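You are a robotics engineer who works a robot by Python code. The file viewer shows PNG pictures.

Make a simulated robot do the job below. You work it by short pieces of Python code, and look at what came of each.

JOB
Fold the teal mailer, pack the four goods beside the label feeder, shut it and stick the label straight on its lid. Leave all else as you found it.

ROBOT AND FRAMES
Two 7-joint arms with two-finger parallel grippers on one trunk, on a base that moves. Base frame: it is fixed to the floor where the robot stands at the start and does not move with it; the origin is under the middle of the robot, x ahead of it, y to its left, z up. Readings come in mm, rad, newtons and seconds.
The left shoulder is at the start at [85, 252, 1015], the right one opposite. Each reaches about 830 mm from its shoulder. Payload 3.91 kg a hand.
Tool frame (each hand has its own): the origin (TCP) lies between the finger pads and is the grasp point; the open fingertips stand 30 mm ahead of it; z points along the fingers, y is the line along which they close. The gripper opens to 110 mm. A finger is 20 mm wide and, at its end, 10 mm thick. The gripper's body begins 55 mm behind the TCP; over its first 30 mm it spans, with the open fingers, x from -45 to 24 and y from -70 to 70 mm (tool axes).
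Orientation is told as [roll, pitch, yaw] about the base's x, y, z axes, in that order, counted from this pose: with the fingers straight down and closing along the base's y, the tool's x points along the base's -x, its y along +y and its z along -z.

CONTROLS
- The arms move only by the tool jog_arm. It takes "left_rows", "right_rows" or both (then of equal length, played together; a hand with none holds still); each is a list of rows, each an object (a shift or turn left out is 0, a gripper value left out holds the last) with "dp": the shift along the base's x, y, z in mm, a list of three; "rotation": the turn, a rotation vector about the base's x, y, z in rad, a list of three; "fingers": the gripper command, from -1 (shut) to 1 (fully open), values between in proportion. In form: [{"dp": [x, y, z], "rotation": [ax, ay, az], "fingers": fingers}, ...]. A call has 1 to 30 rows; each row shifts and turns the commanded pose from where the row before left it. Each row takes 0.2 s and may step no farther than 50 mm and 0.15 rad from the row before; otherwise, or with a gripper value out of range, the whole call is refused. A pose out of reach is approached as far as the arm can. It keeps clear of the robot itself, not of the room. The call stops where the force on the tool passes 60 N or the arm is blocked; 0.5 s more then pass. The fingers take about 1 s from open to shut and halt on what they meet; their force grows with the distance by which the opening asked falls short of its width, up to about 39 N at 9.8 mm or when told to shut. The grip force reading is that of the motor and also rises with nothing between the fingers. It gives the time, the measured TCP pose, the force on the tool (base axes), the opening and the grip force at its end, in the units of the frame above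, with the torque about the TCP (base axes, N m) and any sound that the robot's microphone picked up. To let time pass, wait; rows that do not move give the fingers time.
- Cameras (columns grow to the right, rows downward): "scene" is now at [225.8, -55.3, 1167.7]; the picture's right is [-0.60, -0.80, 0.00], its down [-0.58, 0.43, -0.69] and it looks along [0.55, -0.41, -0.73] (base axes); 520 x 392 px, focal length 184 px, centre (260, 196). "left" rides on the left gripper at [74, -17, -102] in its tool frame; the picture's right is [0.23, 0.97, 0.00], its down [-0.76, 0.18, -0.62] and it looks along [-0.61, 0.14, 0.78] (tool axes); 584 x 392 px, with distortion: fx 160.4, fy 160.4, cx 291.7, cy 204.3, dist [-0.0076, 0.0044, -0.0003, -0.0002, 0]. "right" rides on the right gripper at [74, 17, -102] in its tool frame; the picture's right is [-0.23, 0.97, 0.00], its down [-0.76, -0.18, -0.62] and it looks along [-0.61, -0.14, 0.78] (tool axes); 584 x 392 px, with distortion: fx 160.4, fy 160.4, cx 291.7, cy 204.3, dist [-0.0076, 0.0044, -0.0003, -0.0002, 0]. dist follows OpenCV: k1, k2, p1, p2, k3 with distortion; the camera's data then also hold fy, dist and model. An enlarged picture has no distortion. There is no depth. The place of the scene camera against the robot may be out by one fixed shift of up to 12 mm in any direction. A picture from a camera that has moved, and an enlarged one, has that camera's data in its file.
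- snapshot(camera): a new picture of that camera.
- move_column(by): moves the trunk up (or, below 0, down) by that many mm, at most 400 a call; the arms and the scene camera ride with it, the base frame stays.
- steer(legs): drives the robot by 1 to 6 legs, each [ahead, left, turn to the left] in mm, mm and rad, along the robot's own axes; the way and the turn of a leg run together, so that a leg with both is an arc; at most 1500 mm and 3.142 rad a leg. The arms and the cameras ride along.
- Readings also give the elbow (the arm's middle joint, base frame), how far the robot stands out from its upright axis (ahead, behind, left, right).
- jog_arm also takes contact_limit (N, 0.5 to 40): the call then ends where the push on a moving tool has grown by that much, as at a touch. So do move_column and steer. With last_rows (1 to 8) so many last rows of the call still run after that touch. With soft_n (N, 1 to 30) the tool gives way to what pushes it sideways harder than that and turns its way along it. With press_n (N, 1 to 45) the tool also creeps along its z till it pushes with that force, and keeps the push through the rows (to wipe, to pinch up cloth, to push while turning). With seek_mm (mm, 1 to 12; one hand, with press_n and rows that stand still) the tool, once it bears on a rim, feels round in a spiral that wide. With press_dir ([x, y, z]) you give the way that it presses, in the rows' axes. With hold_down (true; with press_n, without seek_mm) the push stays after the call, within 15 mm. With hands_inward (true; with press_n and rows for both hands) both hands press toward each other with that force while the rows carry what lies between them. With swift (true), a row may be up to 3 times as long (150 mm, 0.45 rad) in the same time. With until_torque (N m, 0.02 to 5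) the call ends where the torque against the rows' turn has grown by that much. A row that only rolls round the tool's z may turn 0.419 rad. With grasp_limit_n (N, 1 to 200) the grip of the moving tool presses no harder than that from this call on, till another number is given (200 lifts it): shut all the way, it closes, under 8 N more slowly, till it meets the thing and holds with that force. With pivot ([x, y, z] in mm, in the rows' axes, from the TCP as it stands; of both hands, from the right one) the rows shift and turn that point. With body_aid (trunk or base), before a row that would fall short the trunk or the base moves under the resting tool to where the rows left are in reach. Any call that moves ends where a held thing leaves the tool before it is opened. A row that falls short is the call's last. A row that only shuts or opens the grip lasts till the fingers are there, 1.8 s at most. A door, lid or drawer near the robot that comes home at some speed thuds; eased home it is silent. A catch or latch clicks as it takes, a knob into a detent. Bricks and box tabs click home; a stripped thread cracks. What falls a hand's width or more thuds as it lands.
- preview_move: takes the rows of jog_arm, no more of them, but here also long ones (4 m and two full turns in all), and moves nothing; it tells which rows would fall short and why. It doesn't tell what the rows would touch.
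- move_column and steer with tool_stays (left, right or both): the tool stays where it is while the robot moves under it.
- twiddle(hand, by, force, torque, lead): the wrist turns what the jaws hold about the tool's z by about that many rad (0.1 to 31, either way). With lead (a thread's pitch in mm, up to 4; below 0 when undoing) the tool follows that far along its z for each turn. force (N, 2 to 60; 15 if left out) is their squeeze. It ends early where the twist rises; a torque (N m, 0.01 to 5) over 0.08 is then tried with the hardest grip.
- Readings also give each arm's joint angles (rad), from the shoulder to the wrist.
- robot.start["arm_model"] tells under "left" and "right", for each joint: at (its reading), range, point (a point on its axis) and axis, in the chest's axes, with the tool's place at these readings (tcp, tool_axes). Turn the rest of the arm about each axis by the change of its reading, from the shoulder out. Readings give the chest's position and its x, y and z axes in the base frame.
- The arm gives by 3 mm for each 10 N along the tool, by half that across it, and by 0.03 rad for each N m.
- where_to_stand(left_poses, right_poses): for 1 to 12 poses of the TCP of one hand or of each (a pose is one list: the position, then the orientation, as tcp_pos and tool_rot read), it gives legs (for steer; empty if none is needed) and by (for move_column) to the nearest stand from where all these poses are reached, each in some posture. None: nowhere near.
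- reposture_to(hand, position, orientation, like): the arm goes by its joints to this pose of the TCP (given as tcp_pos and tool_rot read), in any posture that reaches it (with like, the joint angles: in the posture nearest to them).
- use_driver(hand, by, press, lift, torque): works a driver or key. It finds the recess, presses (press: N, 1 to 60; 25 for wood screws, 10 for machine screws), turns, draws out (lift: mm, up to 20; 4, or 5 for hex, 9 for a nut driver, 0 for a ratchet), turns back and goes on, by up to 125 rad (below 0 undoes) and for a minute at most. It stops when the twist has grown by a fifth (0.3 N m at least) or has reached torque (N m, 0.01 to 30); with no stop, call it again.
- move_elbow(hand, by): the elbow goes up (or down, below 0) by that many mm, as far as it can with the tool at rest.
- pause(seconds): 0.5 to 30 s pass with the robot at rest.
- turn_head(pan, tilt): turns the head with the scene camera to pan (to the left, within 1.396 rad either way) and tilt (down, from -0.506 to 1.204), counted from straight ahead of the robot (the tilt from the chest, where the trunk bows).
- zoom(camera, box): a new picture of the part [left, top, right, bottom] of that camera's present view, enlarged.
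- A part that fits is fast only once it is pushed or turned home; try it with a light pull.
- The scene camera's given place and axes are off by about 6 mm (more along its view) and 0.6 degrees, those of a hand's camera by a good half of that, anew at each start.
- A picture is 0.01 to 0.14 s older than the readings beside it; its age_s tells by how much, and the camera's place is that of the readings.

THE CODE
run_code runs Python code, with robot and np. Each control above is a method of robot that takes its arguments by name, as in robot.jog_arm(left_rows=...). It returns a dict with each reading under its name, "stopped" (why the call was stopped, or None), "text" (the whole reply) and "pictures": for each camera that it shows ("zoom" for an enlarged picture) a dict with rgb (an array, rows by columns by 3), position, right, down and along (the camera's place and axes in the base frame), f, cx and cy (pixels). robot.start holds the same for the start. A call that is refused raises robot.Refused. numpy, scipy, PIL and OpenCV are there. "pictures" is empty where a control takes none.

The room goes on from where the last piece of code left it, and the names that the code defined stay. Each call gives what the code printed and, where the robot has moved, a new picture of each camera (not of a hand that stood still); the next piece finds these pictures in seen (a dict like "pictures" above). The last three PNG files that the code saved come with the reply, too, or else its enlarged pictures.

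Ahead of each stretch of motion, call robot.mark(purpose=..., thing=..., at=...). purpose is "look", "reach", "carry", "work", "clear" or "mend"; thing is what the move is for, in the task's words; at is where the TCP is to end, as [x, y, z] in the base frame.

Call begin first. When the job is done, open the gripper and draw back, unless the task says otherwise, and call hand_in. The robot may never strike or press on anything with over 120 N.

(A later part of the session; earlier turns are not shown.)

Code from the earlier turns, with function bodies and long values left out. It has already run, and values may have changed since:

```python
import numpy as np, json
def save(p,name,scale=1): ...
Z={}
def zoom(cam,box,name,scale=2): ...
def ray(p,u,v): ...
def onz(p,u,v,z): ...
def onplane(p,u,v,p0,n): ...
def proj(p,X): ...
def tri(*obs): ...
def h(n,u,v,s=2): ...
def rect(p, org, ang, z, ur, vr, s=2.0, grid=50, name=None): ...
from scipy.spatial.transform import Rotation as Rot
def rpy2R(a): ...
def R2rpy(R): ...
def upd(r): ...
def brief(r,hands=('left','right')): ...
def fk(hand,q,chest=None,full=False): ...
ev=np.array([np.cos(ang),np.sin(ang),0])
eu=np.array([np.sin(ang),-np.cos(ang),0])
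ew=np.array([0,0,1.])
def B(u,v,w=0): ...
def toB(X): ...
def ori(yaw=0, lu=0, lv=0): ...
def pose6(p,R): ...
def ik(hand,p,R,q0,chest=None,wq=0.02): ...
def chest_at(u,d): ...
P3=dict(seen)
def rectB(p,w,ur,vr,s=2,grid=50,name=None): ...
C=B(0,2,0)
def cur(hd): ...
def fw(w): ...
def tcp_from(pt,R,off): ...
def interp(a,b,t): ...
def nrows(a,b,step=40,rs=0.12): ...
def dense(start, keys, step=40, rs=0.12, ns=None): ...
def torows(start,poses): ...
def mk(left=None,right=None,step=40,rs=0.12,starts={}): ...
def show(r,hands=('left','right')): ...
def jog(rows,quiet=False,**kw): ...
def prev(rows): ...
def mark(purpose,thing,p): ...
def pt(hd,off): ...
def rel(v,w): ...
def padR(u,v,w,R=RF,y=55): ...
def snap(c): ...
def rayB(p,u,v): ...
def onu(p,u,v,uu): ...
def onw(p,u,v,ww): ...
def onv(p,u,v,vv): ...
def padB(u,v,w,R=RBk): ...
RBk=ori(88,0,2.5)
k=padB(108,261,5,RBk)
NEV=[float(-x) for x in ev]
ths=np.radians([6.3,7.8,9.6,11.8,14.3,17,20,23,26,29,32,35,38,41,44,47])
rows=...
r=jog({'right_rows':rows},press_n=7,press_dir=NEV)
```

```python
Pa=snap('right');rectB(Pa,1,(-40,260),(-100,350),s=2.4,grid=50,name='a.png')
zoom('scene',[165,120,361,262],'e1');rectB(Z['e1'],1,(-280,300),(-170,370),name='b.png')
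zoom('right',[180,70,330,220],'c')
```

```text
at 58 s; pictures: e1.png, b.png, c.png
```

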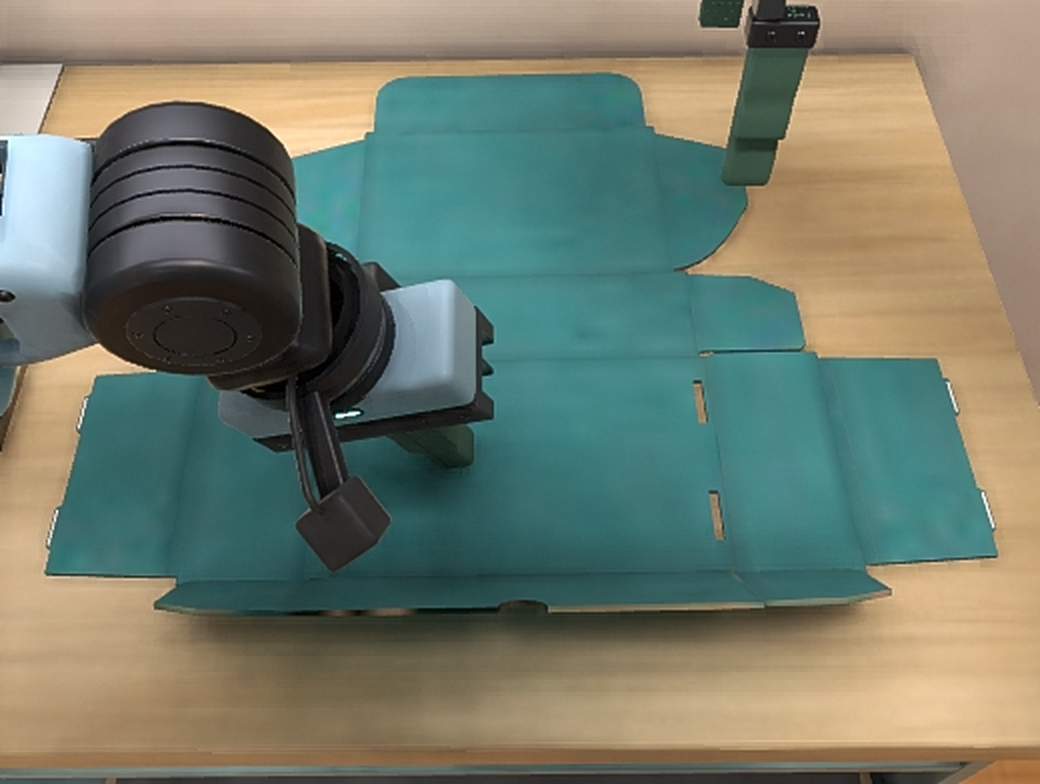

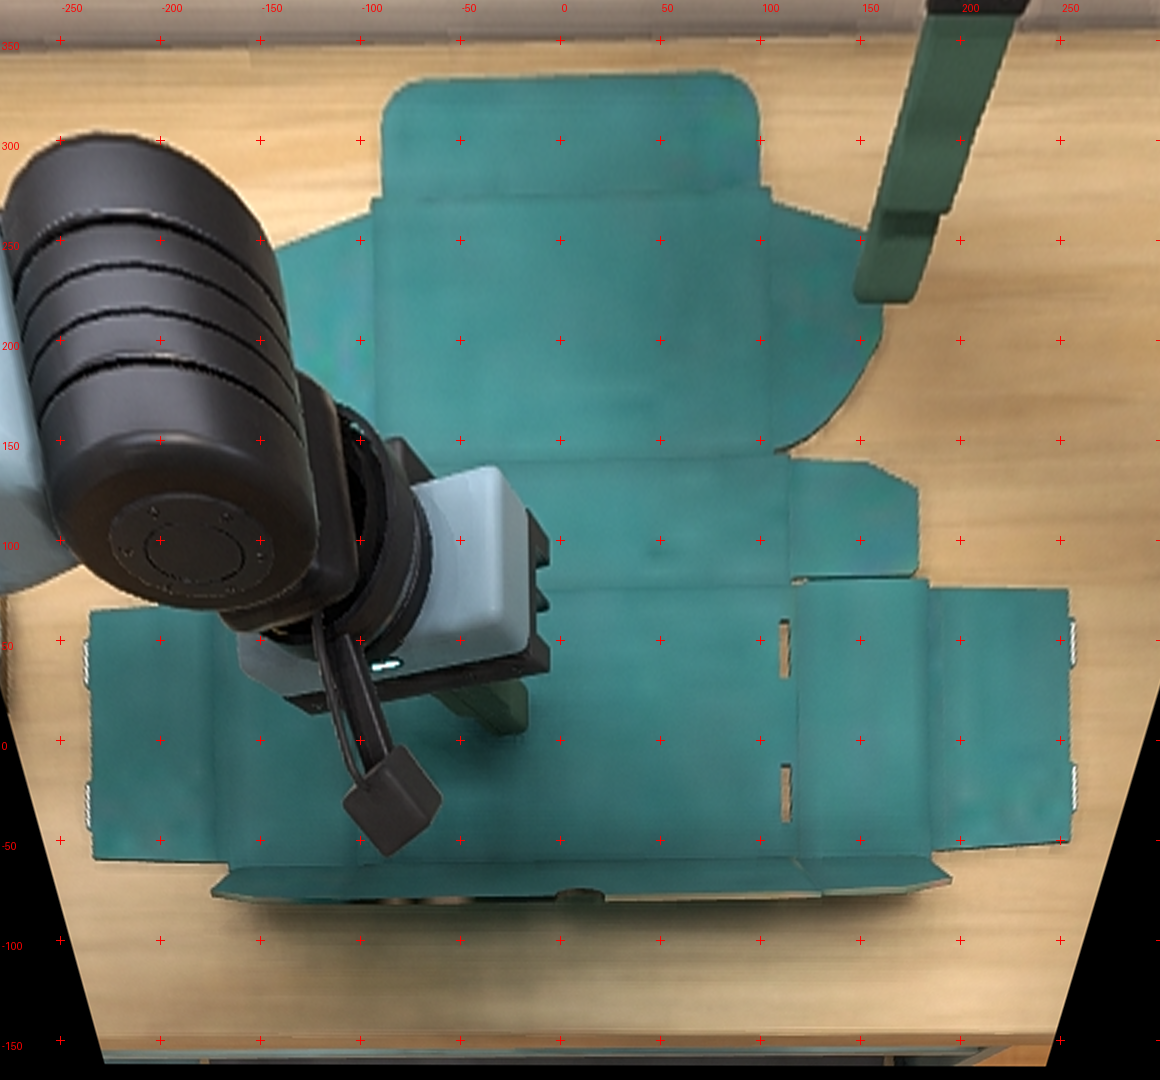

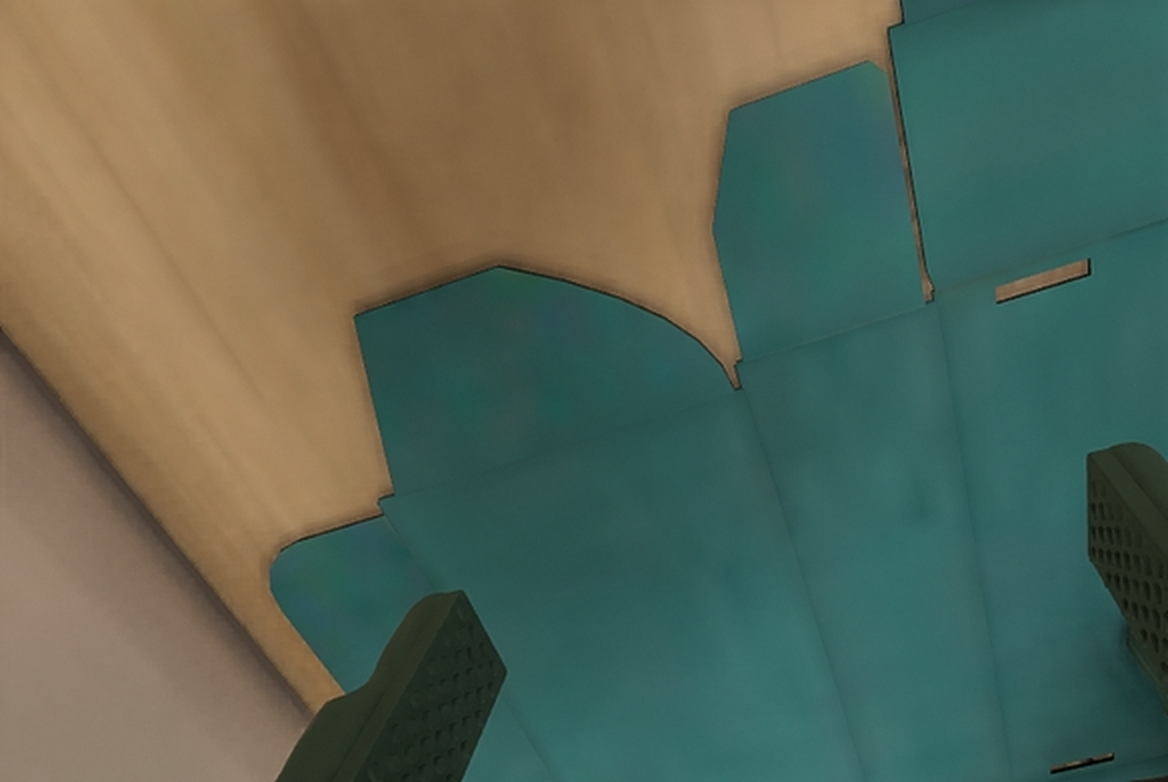

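```python
a_=np.radians(18.8)
e0=eu*np.cos(a_)-ev*np.sin(a_); n0=eu*np.sin(a_)+ev*np.cos(a_)
def rot(ax,deg): return Rot.from_rotvec(np.asarray(ax)/np.linalg.norm(ax)*np.radians(deg)).as_matrix()
RB2=rot(e0,-2.5)@ori(90-18.8)
print(RB2[:,2]@n0, RB2[:,0]@e0)
E0=B(110,251,0)
k1=(tcp_from(E0+n0*8+ew*45,RB2,[0,-55,30]),RB2); k2=(tcp_from(E0+n0*4+ew*5,RB2,[0,-55,30]),RB2)
rows=mk(right=[k1,k2],step=30);prev(rows)
mark('mend','teal mailer, lid edge',k2[0])
r=jog(rows)
r=jog(mk(right=[(k2[0]-ew*11,RB2)],step=2),contact_limit=3)
print(pt('right',[0,-55,30]),pt('right',[0,55,30]))
zoom('right',[190,140,300,240],'a')
```

```text
-0.04361938736533601 1.0
{'right_rows': 7} every row is in reach
t 59.5 stopped: None {}
  right tcpB [ 94.6 203.1  38. ] tipB [ 94.1 201.8   8. ] F_uvw [-0.5 -0.8  0.1] T [0. 0. 0.] w 110.1 g 0.1 q [ 1.83  0.07 -1.53  0.67  1.49 -1.49 -0.65]
  TEXT: ['left_still pressing with: 32', "right joints allow a turn about the tool's z of: [3.665, -2.269]"]
t 61.0 stopped: stopped in row 5 (right hand): the force on the tool changed by as much as was asked; the commanded pose now lies on the row's line, as far along as the tool got {}
  right tcpB [ 93.7 202.6  32. ] tipB [ 93.3 201.4   2. ] F_uvw [-0.1  0.6 -1.2] T [-0.   -0.03  0.03] w 110.1 g 0.0 q [ 1.82  0.06 -1.53  0.66  1.48 -1.48 -0.64]
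  TEXT: ['left_still pressing with: 32', "right joints allow a turn about the tool's z of: [3.665, -2.269]", "stopped in row 5 (right hand): the force on the tool changed by as much as was asked; the commanded pose now lies on the row's line, as far along as the tool got"]
[111.3 253.3  -0.3] [ 75.3 149.5   4.4]
at 61 s; pictures: scene, right, a.png
```

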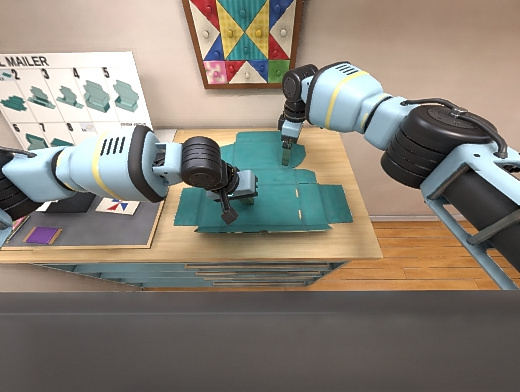

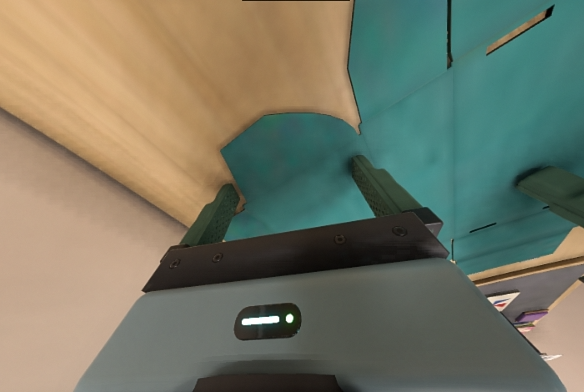

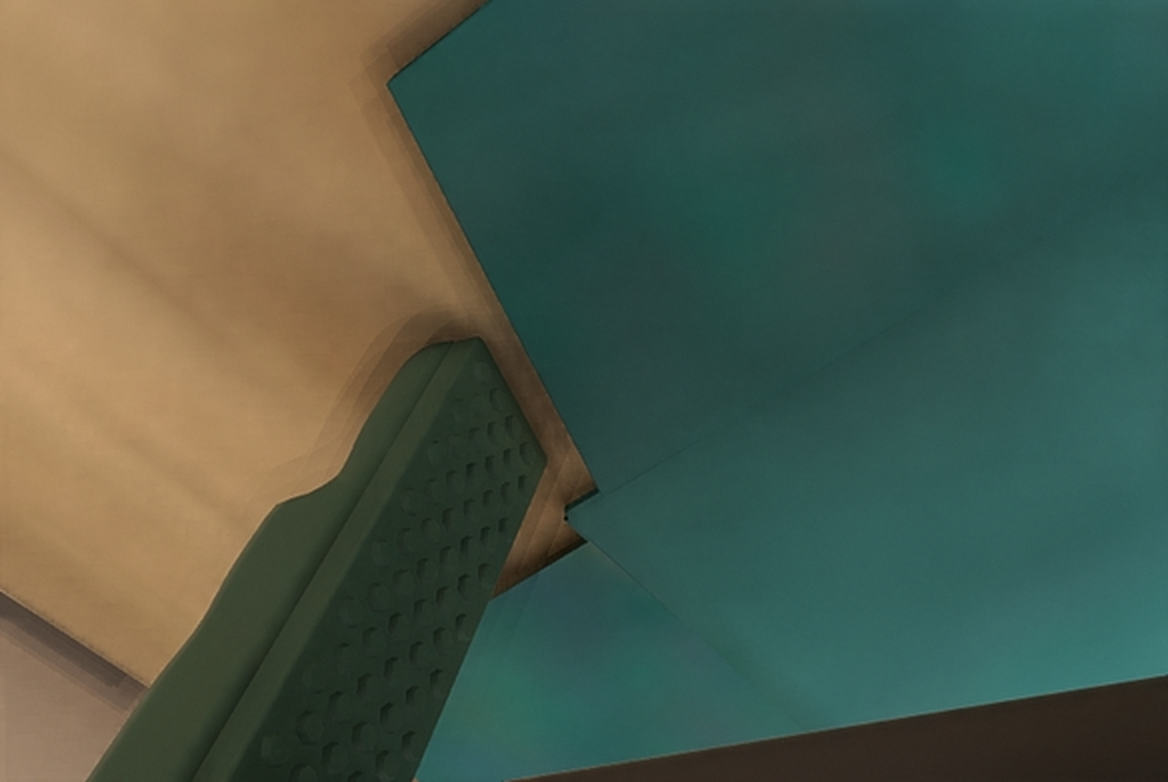

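```python
p,R=cur('right'); Ec=p+R@np.array([0,-55,30.])
def align(a,b):
    ax=np.cross(a,b); s=np.linalg.norm(ax)
    return np.eye(3) if s<1e-9 else rot(ax,np.degrees(np.arctan2(s,a@b)))
poses=[]
for dn,dz in [(0.8,1),(1.6,2),(2.4,2.8),(3.2,3.2),(3.6,3.2),(3.8,3.2)]:
    poses.append((tcp_from(Ec-n0*dn-ew*dz,R,[0,-55,30]),R,None))
Es=Ec-n0*3.8-ew*3.2
hs=np.cumsum([1,1.5,2,2.5,3,3.5,4,4,4,4.5,4.5,5,5,5,5,5.5,5.5,5.5,5.5,5.5,5.5,5.5,5,4])
for hh in hs:
    t=np.arcsin(hh/181); et=eu*np.cos(a_)-np.sin(a_)*(ev*np.cos(t)+ew*np.sin(t))
    Rt=rot(et,-min(6,max(0,hh-4)*0.15))@align(e0,et)@R
    poses.append((tcp_from(Es-ev*181*(1-np.cos(t))+ew*hh,Rt,[0,-55,30]),Rt,None))
rows={'right_rows':torows((p,R),poses)};prev(rows)
mark('work','teal mailer, fold the back wall up',poses[-1][0])
r=jog(rows,press_n=12,press_dir=[float(-x) for x in n0])
print(pt('right',[0,-55,30]),toB(poses[-1][0]+poses[-1][1]@np.array([0,-55,30.])));show(r,['left'])
zoom('right',[190,140,300,240],'a')
```

```text
{'right_rows': 30} every row is in reach
t 67.5 stopped: None {}
  right tcpB [ 98.4 156.5 134.7] tipB [ 92.1 153.8 105.5] F_uvw [0.5 0.1 0.4] T [-0.01 -0.01  0.01] w 110.1 g 0.0 q [ 1.88  0.33 -1.34  1.14  1.61 -1.61 -0.51]
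  TEXT: ['left_still pressing with: 32', "right joints allow a turn about the tool's z of: [3.491, -2.443]"]
[105.6 206.6  97.8] [110.03977093 218.26262888  98.46345947]
t 67.5 stopped: None {}
  left tcpB [-43.4   1.3  31.9] tipB [-32.7   6.3   4.3] F_uvw [-3.1 -3.3 31.4] T [-0.22 -0.09 -0.01] w 0.0 g 30.1 q [ 1.73  0.58 -1.61  2.    1.17 -1.11  1.44]
  TEXT: ['left_still pressing with: 32', "right joints allow a turn about the tool's z of: [3.491, -2.443]"]
at 68 s; pictures: scene, right, a.png
```

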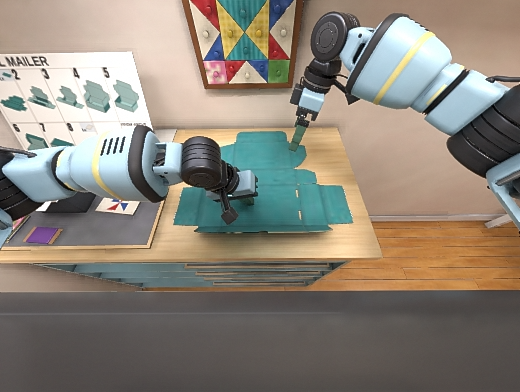

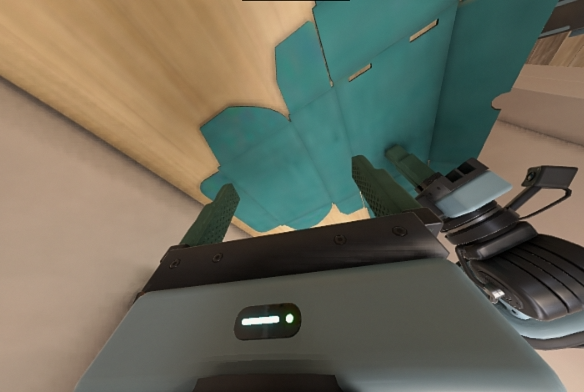

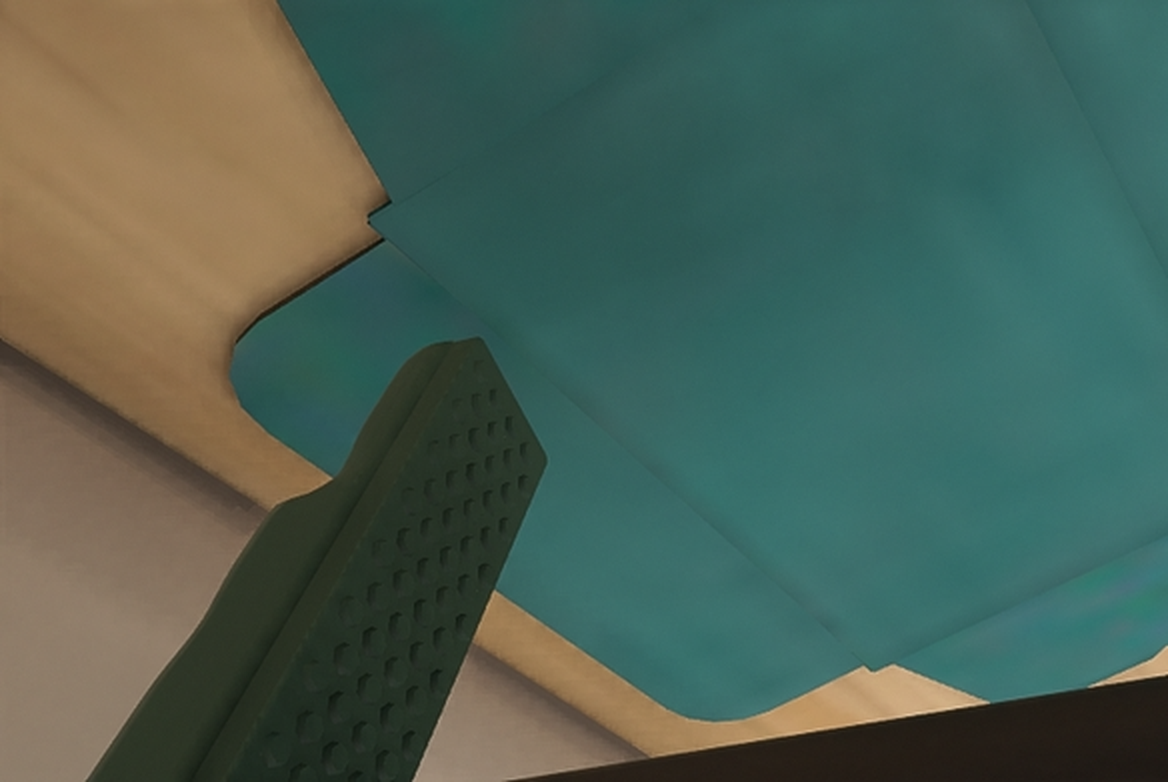

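```python
Ps=snap('scene'); Pa=snap('right')
zoom('scene',[230,115,400,265],'e1');rectB(Z['e1'],0,(0,340),(-170,370),s=2,name='a.png')
print(onw(P3['right'],369,75,-1), onw(Pa,0,79,-1))
p,R=cur('left')
D=eu*168-ev*35
ts=np.linspace(0,1,13); s_=3*ts**2-2*ts**3
rows={'left_rows':[{}]*2+[{'dp':list(map(float,D*d))} for d in np.diff(s_)]}
prev(rows)
```

```text
[ 283.1 -165.6   -1. ] [261.3 340.7  -1. ]
{'left_rows': 14} every row is in reach
at 68 s; pictures: scene, e1.png, a.png
```

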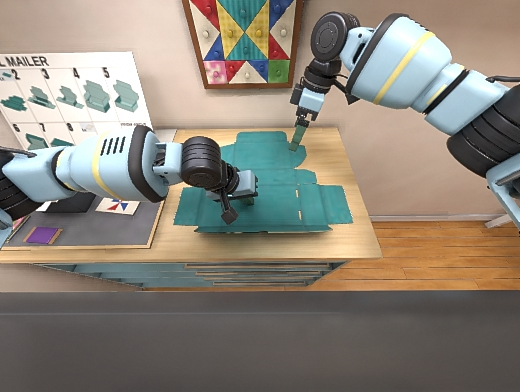

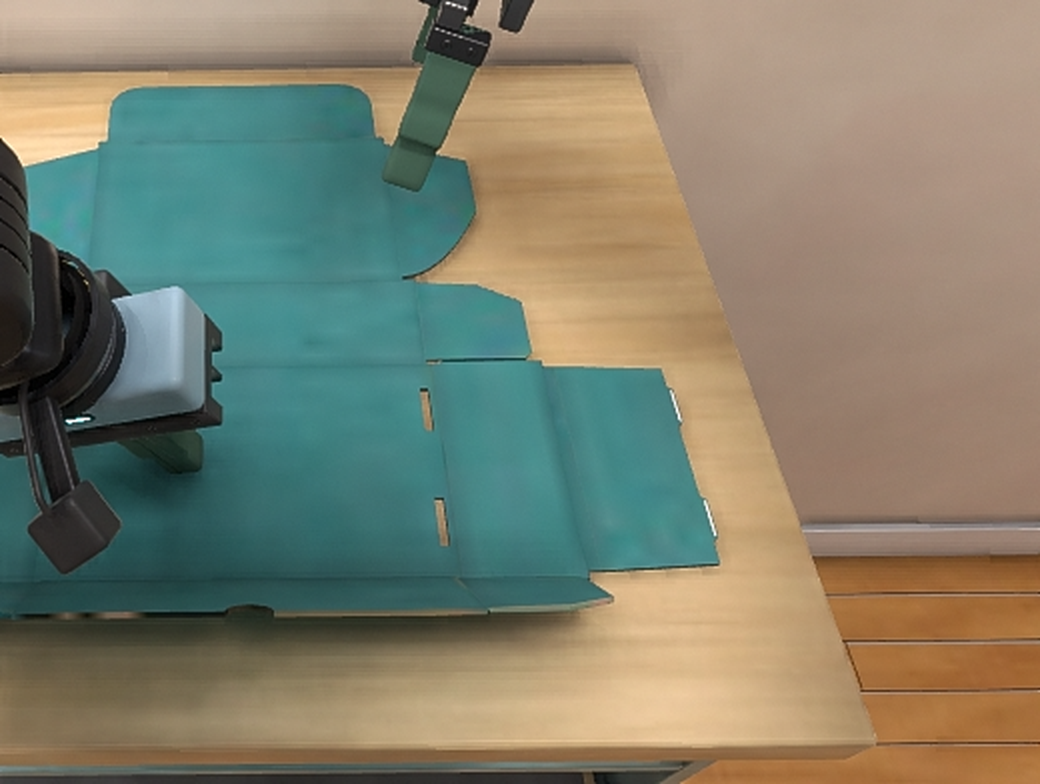

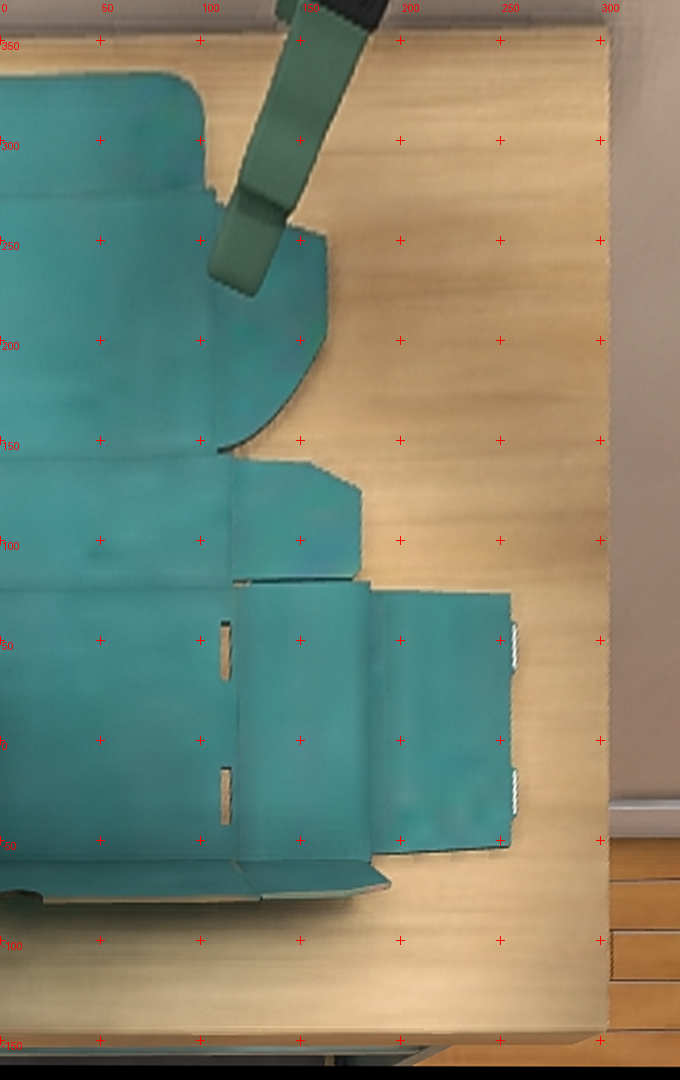

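```python
mark('carry','teal mailer, to the table edge',p+D)
r=jog(rows,press_n=10,press_dir=[0,0,-1],hold_down=True)
Ps=snap('scene')
zoom('scene',[225,115,445,281],'e1');rectB(Z['e1'],0,(-90,450),(-170,370),s=2,name='a.png')
```

```text
t 70.7 stopped: None {}
  left tcpB [124.1 -34.7  32.1] tipB [134.2 -29.8   4.3] F_uvw [-4.6  1.1 10.7] T [-0.02  0.1  -0.04] w 0.0 g 30.4 q [ 1.68  0.08 -1.58  1.74  1.06 -1.26  1.66]
  TEXT: ['left_still pressing with: 10', "left joints allow a turn about the tool's z of: [4.887, -1.92]"]
at 71 s; pictures: scene, left, e1.png, a.png
```

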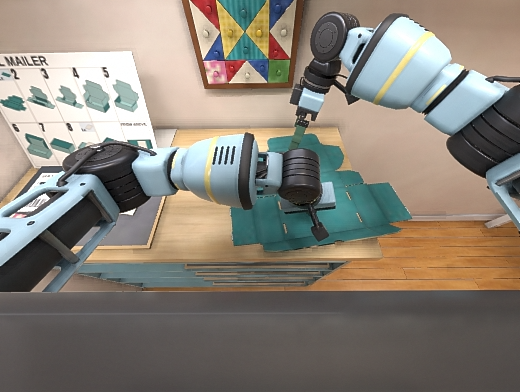

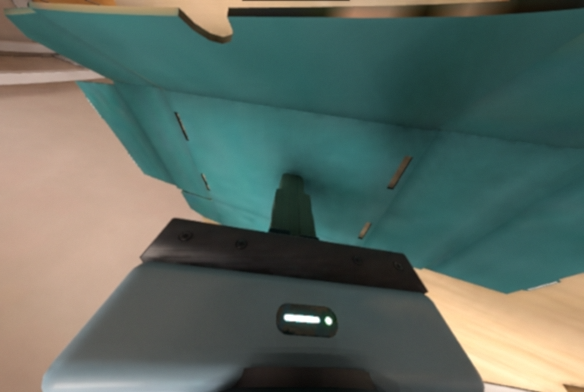

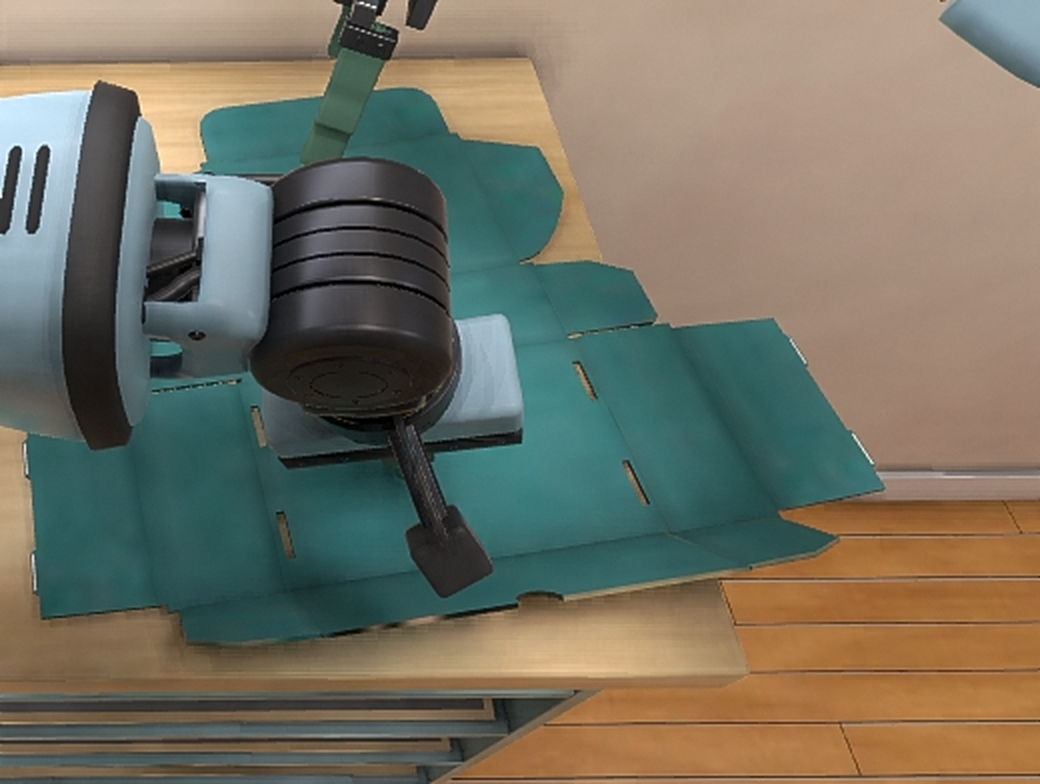

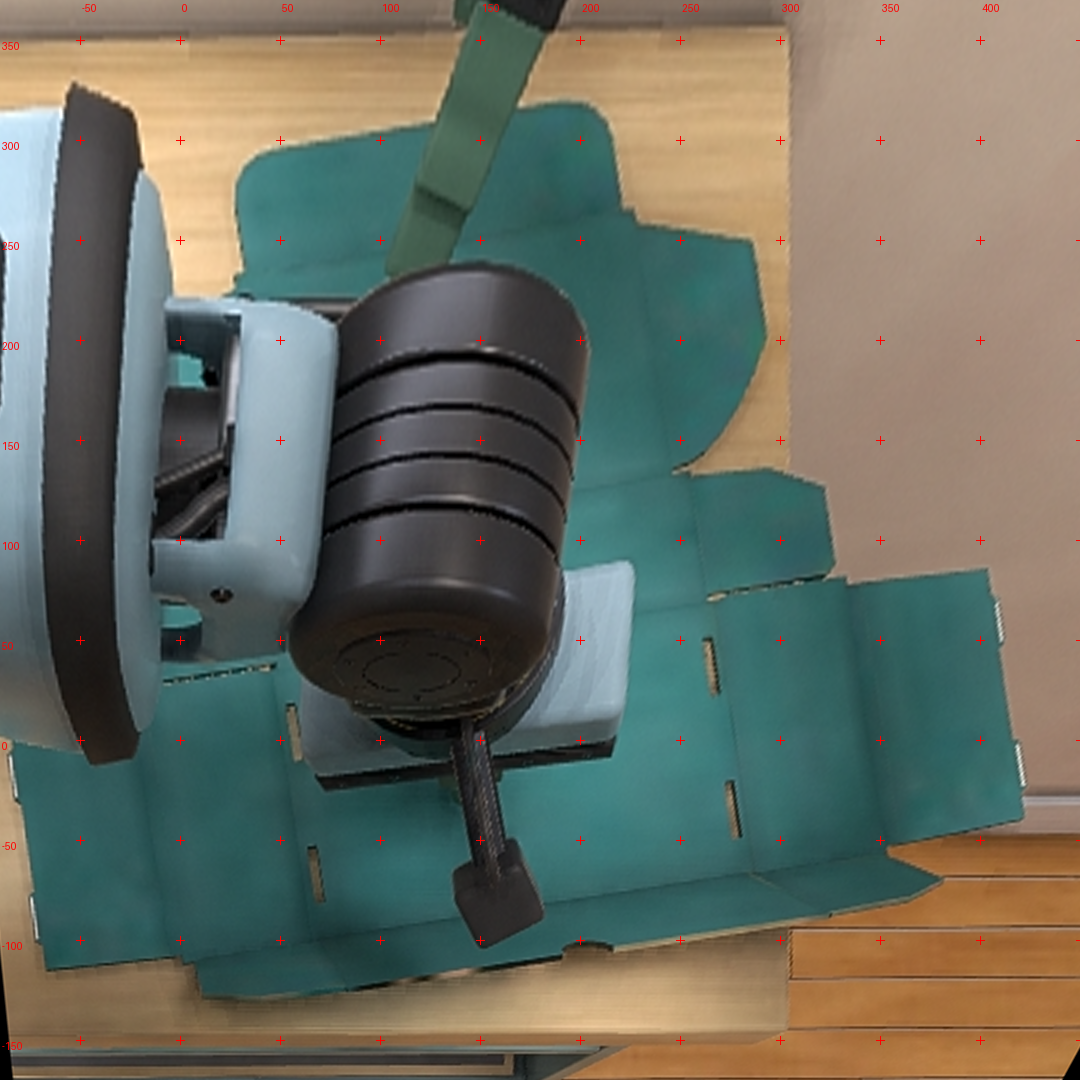

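```python
def tipk(u,v,w,R,wd=None): return (tcp_from(B(u,v,w),R,[0,0,30]),R,wd)
RD=ori(35,25,0)
k=tipk(188,188,16,RD,0)
mark('mend','teal mailer, turn it square',k[0])
r=jog(mk(right=[tipk(150,178,60,ori(52,19,3),0),k],step=25))
r=jog(mk(right=[(k[0]-ew*18,RD)],step=2.5),contact_limit=4)
hp=toB(cur('left')[0]+30*cur('left')[1][:,2]); tp=toB(cur('right')[0]+30*cur('right')[1][:,2])
d0=(tp-hp)[:2]; pts=[]
for a in np.radians([0,-0.5,-1.6,-3.2,-5,-6.8,-8.1,-8.8]):
    pts.append(np.array([[np.cos(a),-np.sin(a)],[np.sin(a),np.cos(a)]])@d0)
rows={'right_rows':[{}]*2+[{'dp':list(map(float,eu*(b-a)[0]+ev*(b-a)[1]))} for a,b in zip(pts[:-1],pts[1:])]}
r=jog(rows,press_n=10,press_dir=[0,0,-1])
zoom('scene',[225,115,445,281],'e1');rectB(Z['e1'],0,(-90,450),(-170,370),s=2,name='a.png')
```

```text
t 73.2 stopped: None {}
  right tcpB [200.2 186.2  43.2] tipB [187.4 186.3  16. ] F_uvw [ 0.   0.6 -0.6] T [ 0.   -0.01  0.  ] w 0.1 g 29.9 q [ 1.66  0.55 -1.26  1.08  1.65 -1.36 -0.17]
  TEXT: ['left_still pressing with: 10', "right joints allow a turn about the tool's z of: [3.142, -2.793]"]
t 75.0 stopped: stopped in row 7 (right hand): the force on the tool changed by as much as was asked; the commanded pose now lies on the row's line, as far along as the tool got {}
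  right tcpB [202.1 186.6  34. ] tipB [189.4 186.6   6.8] F_uvw [-0.6 -0.7  1.5] T [0.01 0.   0.02] w 0.1 g 29.5 q [ 1.65  0.53 -1.25  1.05  1.65 -1.35 -0.18]
  TEXT: ['left_still pressing with: 10', "right joints allow a turn about the tool's z of: [3.142, -2.793]", "stopped in row 7 (right hand): the force on the tool changed by as much as was asked; the commanded pose now lies on the row's line, as far along as the tool got"]
t 77.2 stopped: None {}
  right tcpB [231.4 178.   32.6] tipB [218.3 178.3   5.6] F_uvw [-5.8  1.9  8.9] T [-0.02  0.19 -0.05] w 0.1 g 29.0 q [ 1.62  0.61 -1.23  1.1   1.66 -1.35 -0.22]
  TEXT: ['left_still pressing with: 10', "right joints allow a turn about the tool's z of: [3.142, -2.793]"]
at 77 s; pictures: scene, right, e1.png, a.png
```

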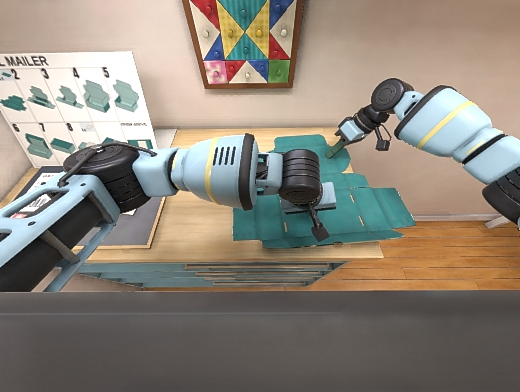

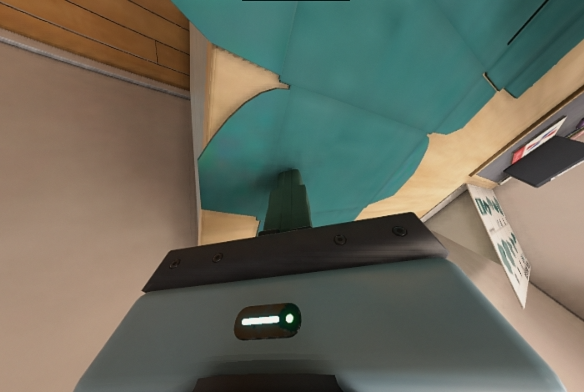

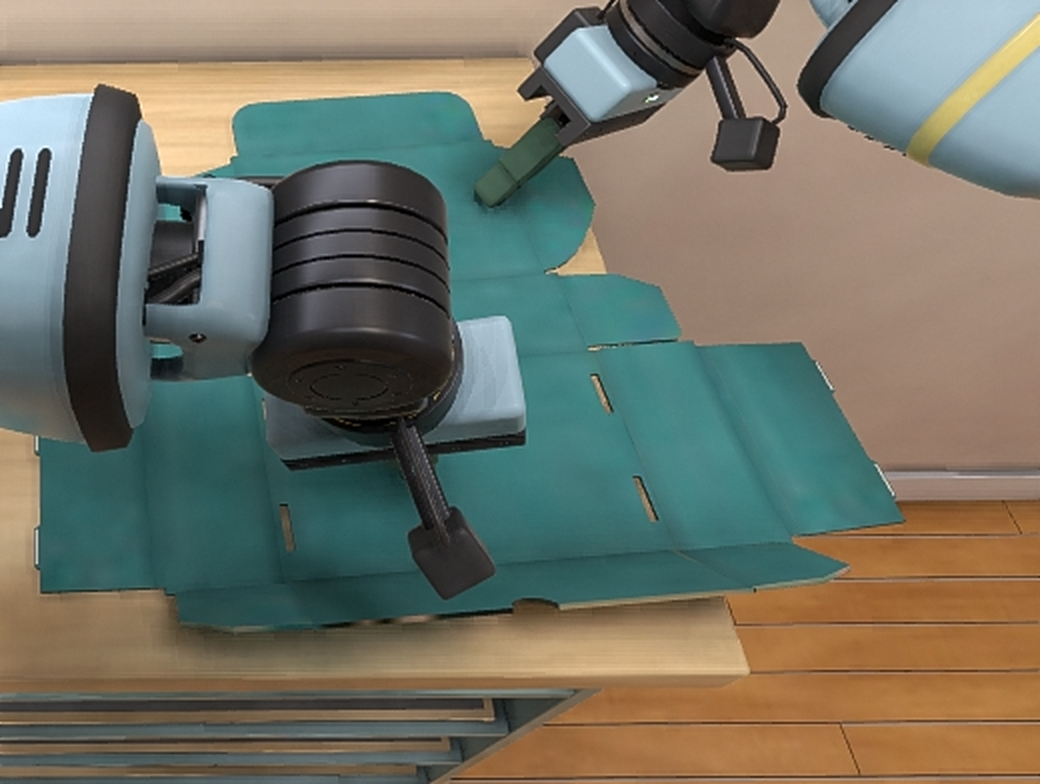

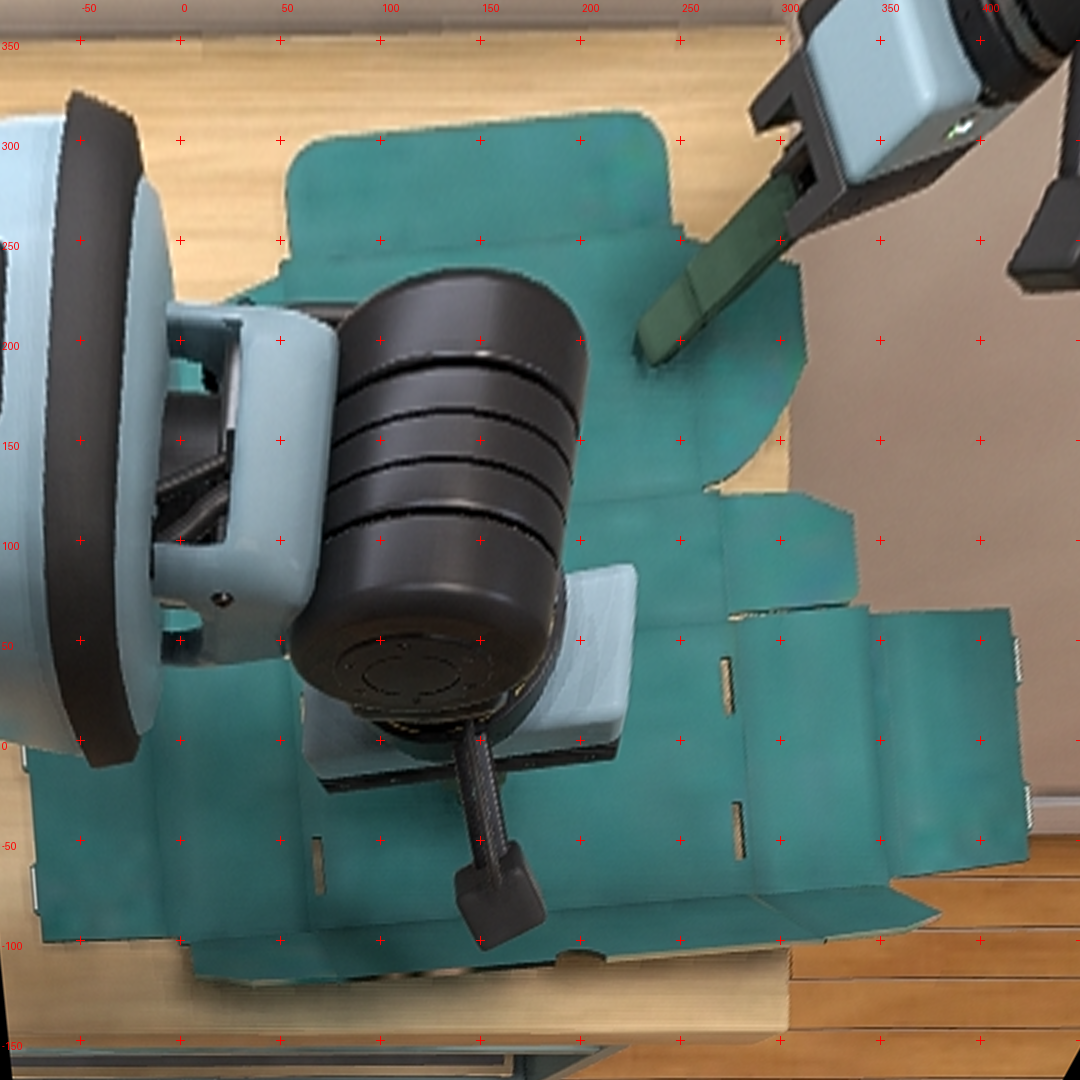

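```python
Dv=eu*23-ev*7
rows={'right_rows':[{}]*2+[{'dp':list(map(float,Dv*f))} for f in (0.12,0.2,0.24,0.24,0.2)]}
r=jog(rows,press_n=20,press_dir=[0,0,-1])
Pa=snap('right')
zoom('scene',[225,115,445,281],'e1');rectB(Z['e1'],0,(-90,450),(-170,370),s=2,name='a.png')
rectB(Pa,1,(50,400),(0,300),s=3,name='b.png')
```

```text
t 79.0 stopped: None {}
  right tcpB [250.3 170.6  32.4] tipB [236.8 171.    5.6] F_uvw [-10.9   2.6  20. ] T [-0.01  0.42 -0.09] w 0.1 g 29.3 q [ 1.6   0.66 -1.2   1.13  1.67 -1.36 -0.25]
  TEXT: ['left_still pressing with: 10', "right joints allow a turn about the tool's z of: [3.142, -2.618]"]
at 79 s; pictures: scene, right, e1.png, a.png, b.png
```

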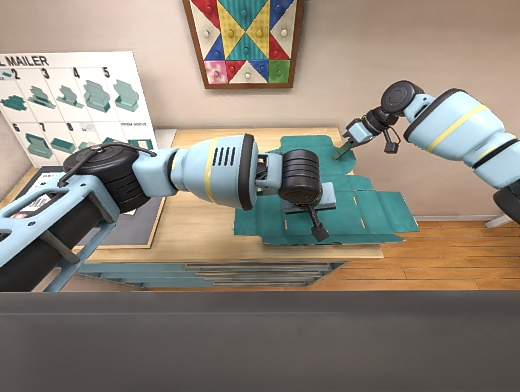

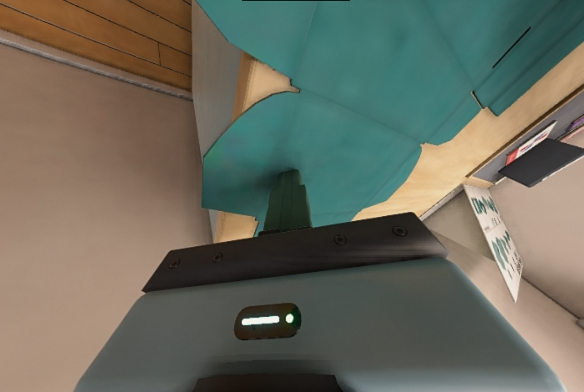

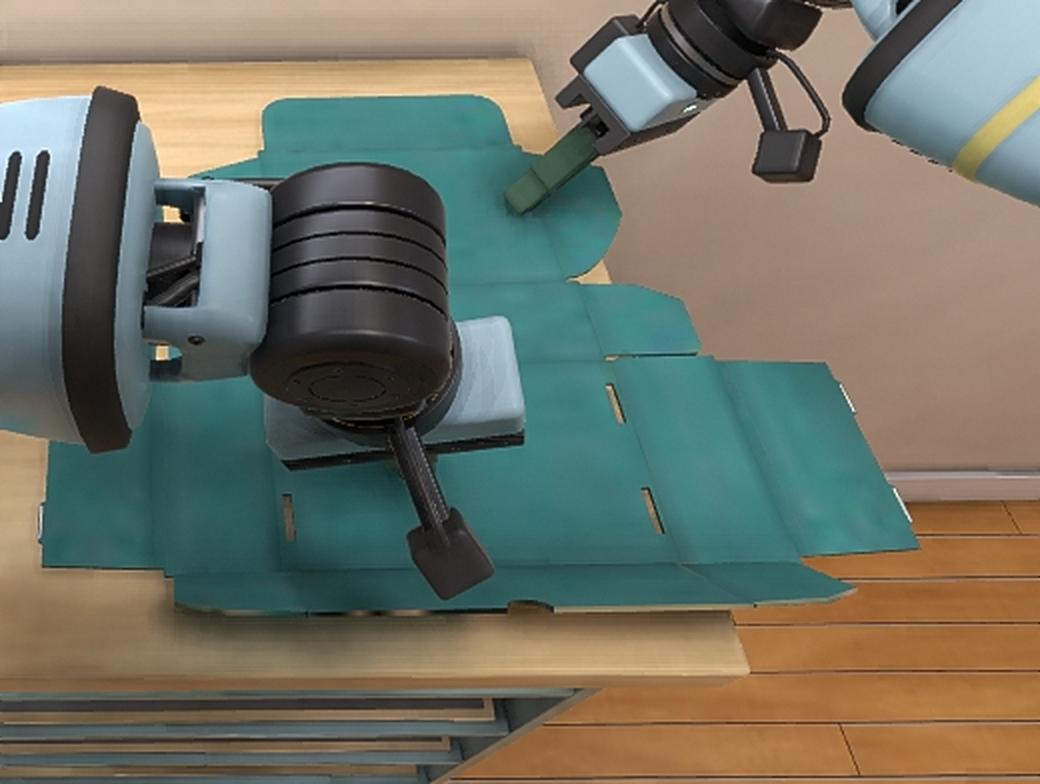

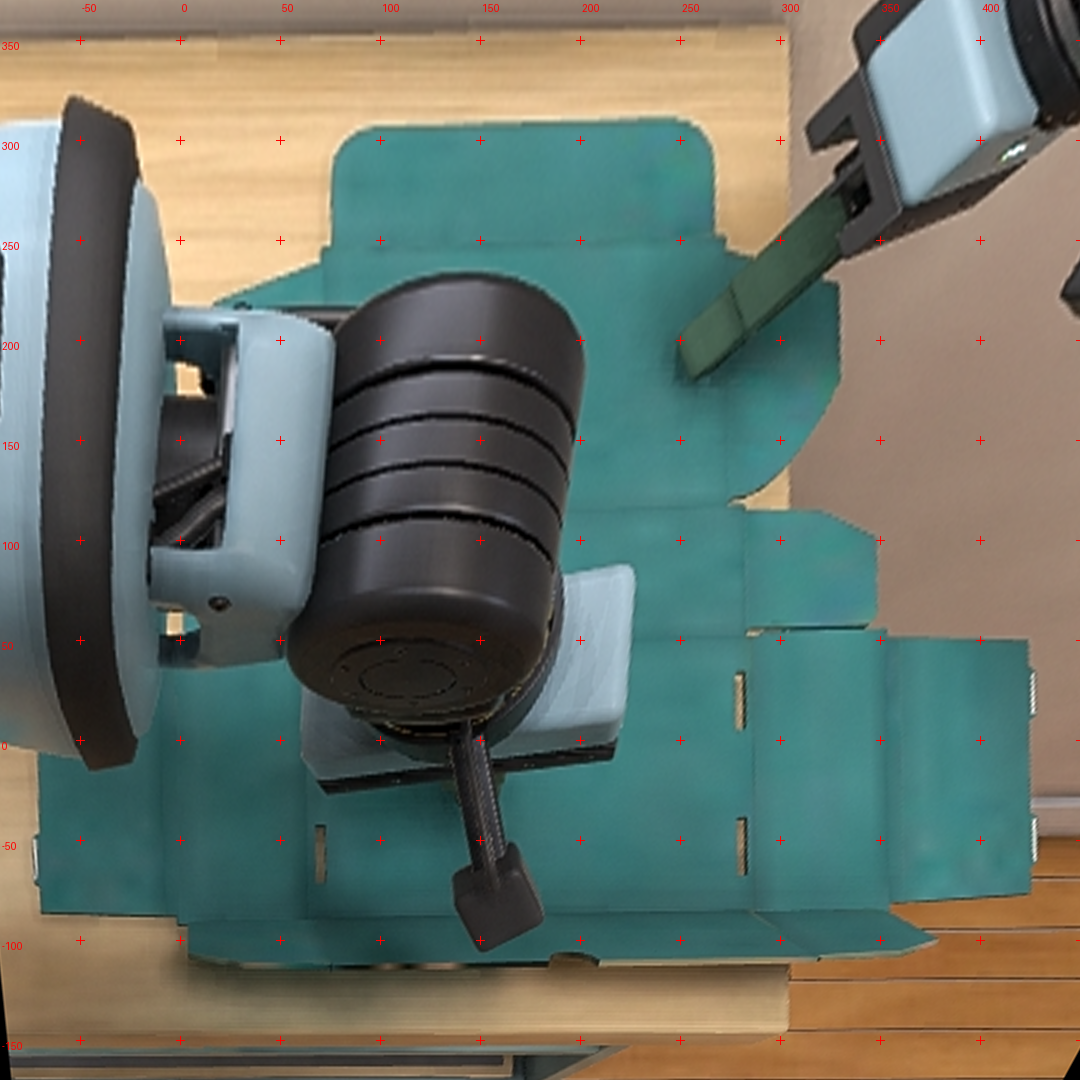

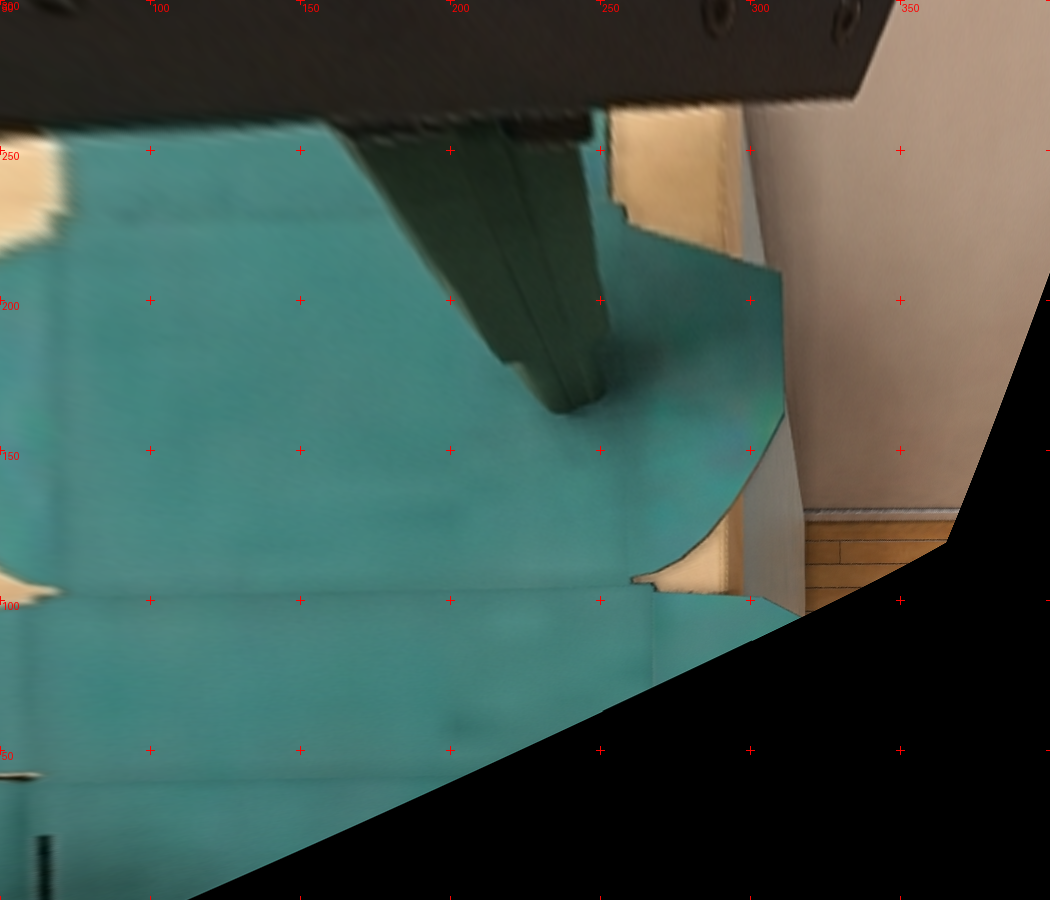

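```python
C_old=C.copy(); C=B(163,-27,0)
def stick(lean,yaw=10,hand='right'):
    s=1 if hand=='right' else -1
    return rot(ew,-s*yaw)@ori(0,s*lean,0)
print(stick(72)[:,2]@np.c_[eu,ev,ew])
keys=[tipk(85,200,28,ori(28,32,0)),tipk(135,208,32,stick(52,-3)),tipk(166,213,10,stick(66,6)),tipk(166,213,-18,stick(72)),tipk(152,213,-25,stick(72)),tipk(139,213,-25,stick(72))]
rows=mk(right=keys,step=30);prev(rows)
```

```text
[-0.93660783  0.16514923 -0.30901699]
{'right_rows': 14} right hand would fall short: row 8, 9, 10, 11, 12 (row 8: the arm is stretched; short by 8.0 mm and 0.052 rad; the last pose is in reach with the trunk moved by -150.0 mm; with body_aid the robot looks for a place from which the rows are in reach)
at 79 s; pictures: scene
```

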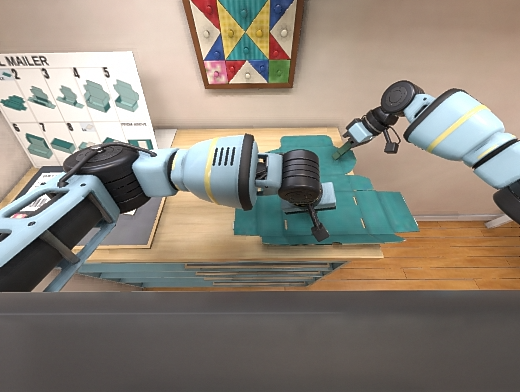

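```python
def stick(lean,yaw=10,roll=0,hand='right'):
    s=1 if hand=='right' else -1
    R=rot(ew,-s*yaw)@ori(0,s*lean,0)
    return rot(R[:,2],-s*roll)@R
R=stick(68,26,25);print(R[:,0]@np.c_[eu,ev,ew], toB(tipk(139,213,-25,R)[0]+R@np.array([74,17,-102])))
keys=[tipk(85,200,28,stick(32,2,28)),tipk(135,204,32,stick(48,15,27)),tipk(165,204,10,stick(62,24,25)),tipk(165,204,-18,R),tipk(152,208,-26,R),tipk(141,211,-26,R)]
rows=mk(right=keys,step=30);prev(rows)
```

```text
[-0.25500608 -0.88398503 -0.39184483] [221.79439017  90.00635211   9.7368901 ]
{'right_rows': 13} every row is in reach
at 79 s; pictures: scene
```

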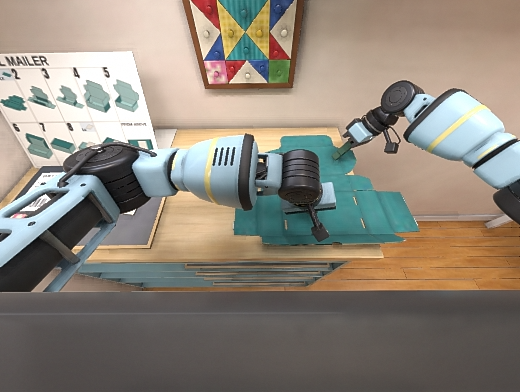

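```python
RS=stick(68,26,-10);print(toB(tipk(141,211,-26,RS)[0]+RS@np.array([74,17,-102])))
keys=[tipk(85,200,28,stick(32,2,22)),tipk(135,204,32,stick(48,15,8)),tipk(165,204,10,stick(62,24,-5)),tipk(165,204,-18,RS),tipk(152,208,-26,RS),tipk(142,211,-26,RS)]
rows=mk(right=keys,step=30);prev(rows)
r=jog({'left_rows':[{}]*3},press_n=28,press_dir=[0,0,-1],hold_down=True)
mark('reach','teal mailer, lid side flap',keys[-1][0])
r=jog(rows)
zoom('right',[200,90,400,250],'a')
```

```text
[210.38593878  99.3609113   50.88501397]
{'right_rows': 16} every row is in reach
t 79.8 stopped: None {}
  left tcpB [-38.3  -8.4  31.1] tipB [-27.5  -3.3   3.6] F_uvw [-1.   1.7 26.5] T [-0.08 -0.11  0.  ] w 0.0 g 30.1 q [ 1.67  0.09 -1.58  1.74  1.04 -1.24  1.66]
  TEXT: ['left_mean force: [0.71, -0.3, 21.37]', 'left_still pressing with: 28', 'right_mean force: [6.09, 8.61, 19.6]', "left joints allow a turn about the tool's z of: [4.887, -1.92]"]
t 83.5 stopped: None {}
  right tcpB [172.3 198.8 -26.9] tipB [147.1 210.2 -38.5] F_uvw [-0.3 -0.7 -0.2] T [-0.01  0.02  0.02] w 0.1 g 30.2 q [ 1.17  0.75 -0.82  0.88  2.3  -1.11  0.09]
  TEXT: ['left_still pressing with: 28', "right joints allow a turn about the tool's z of: [3.142, -3.142]"]
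at 83 s; pictures: scene, right, a.png
```

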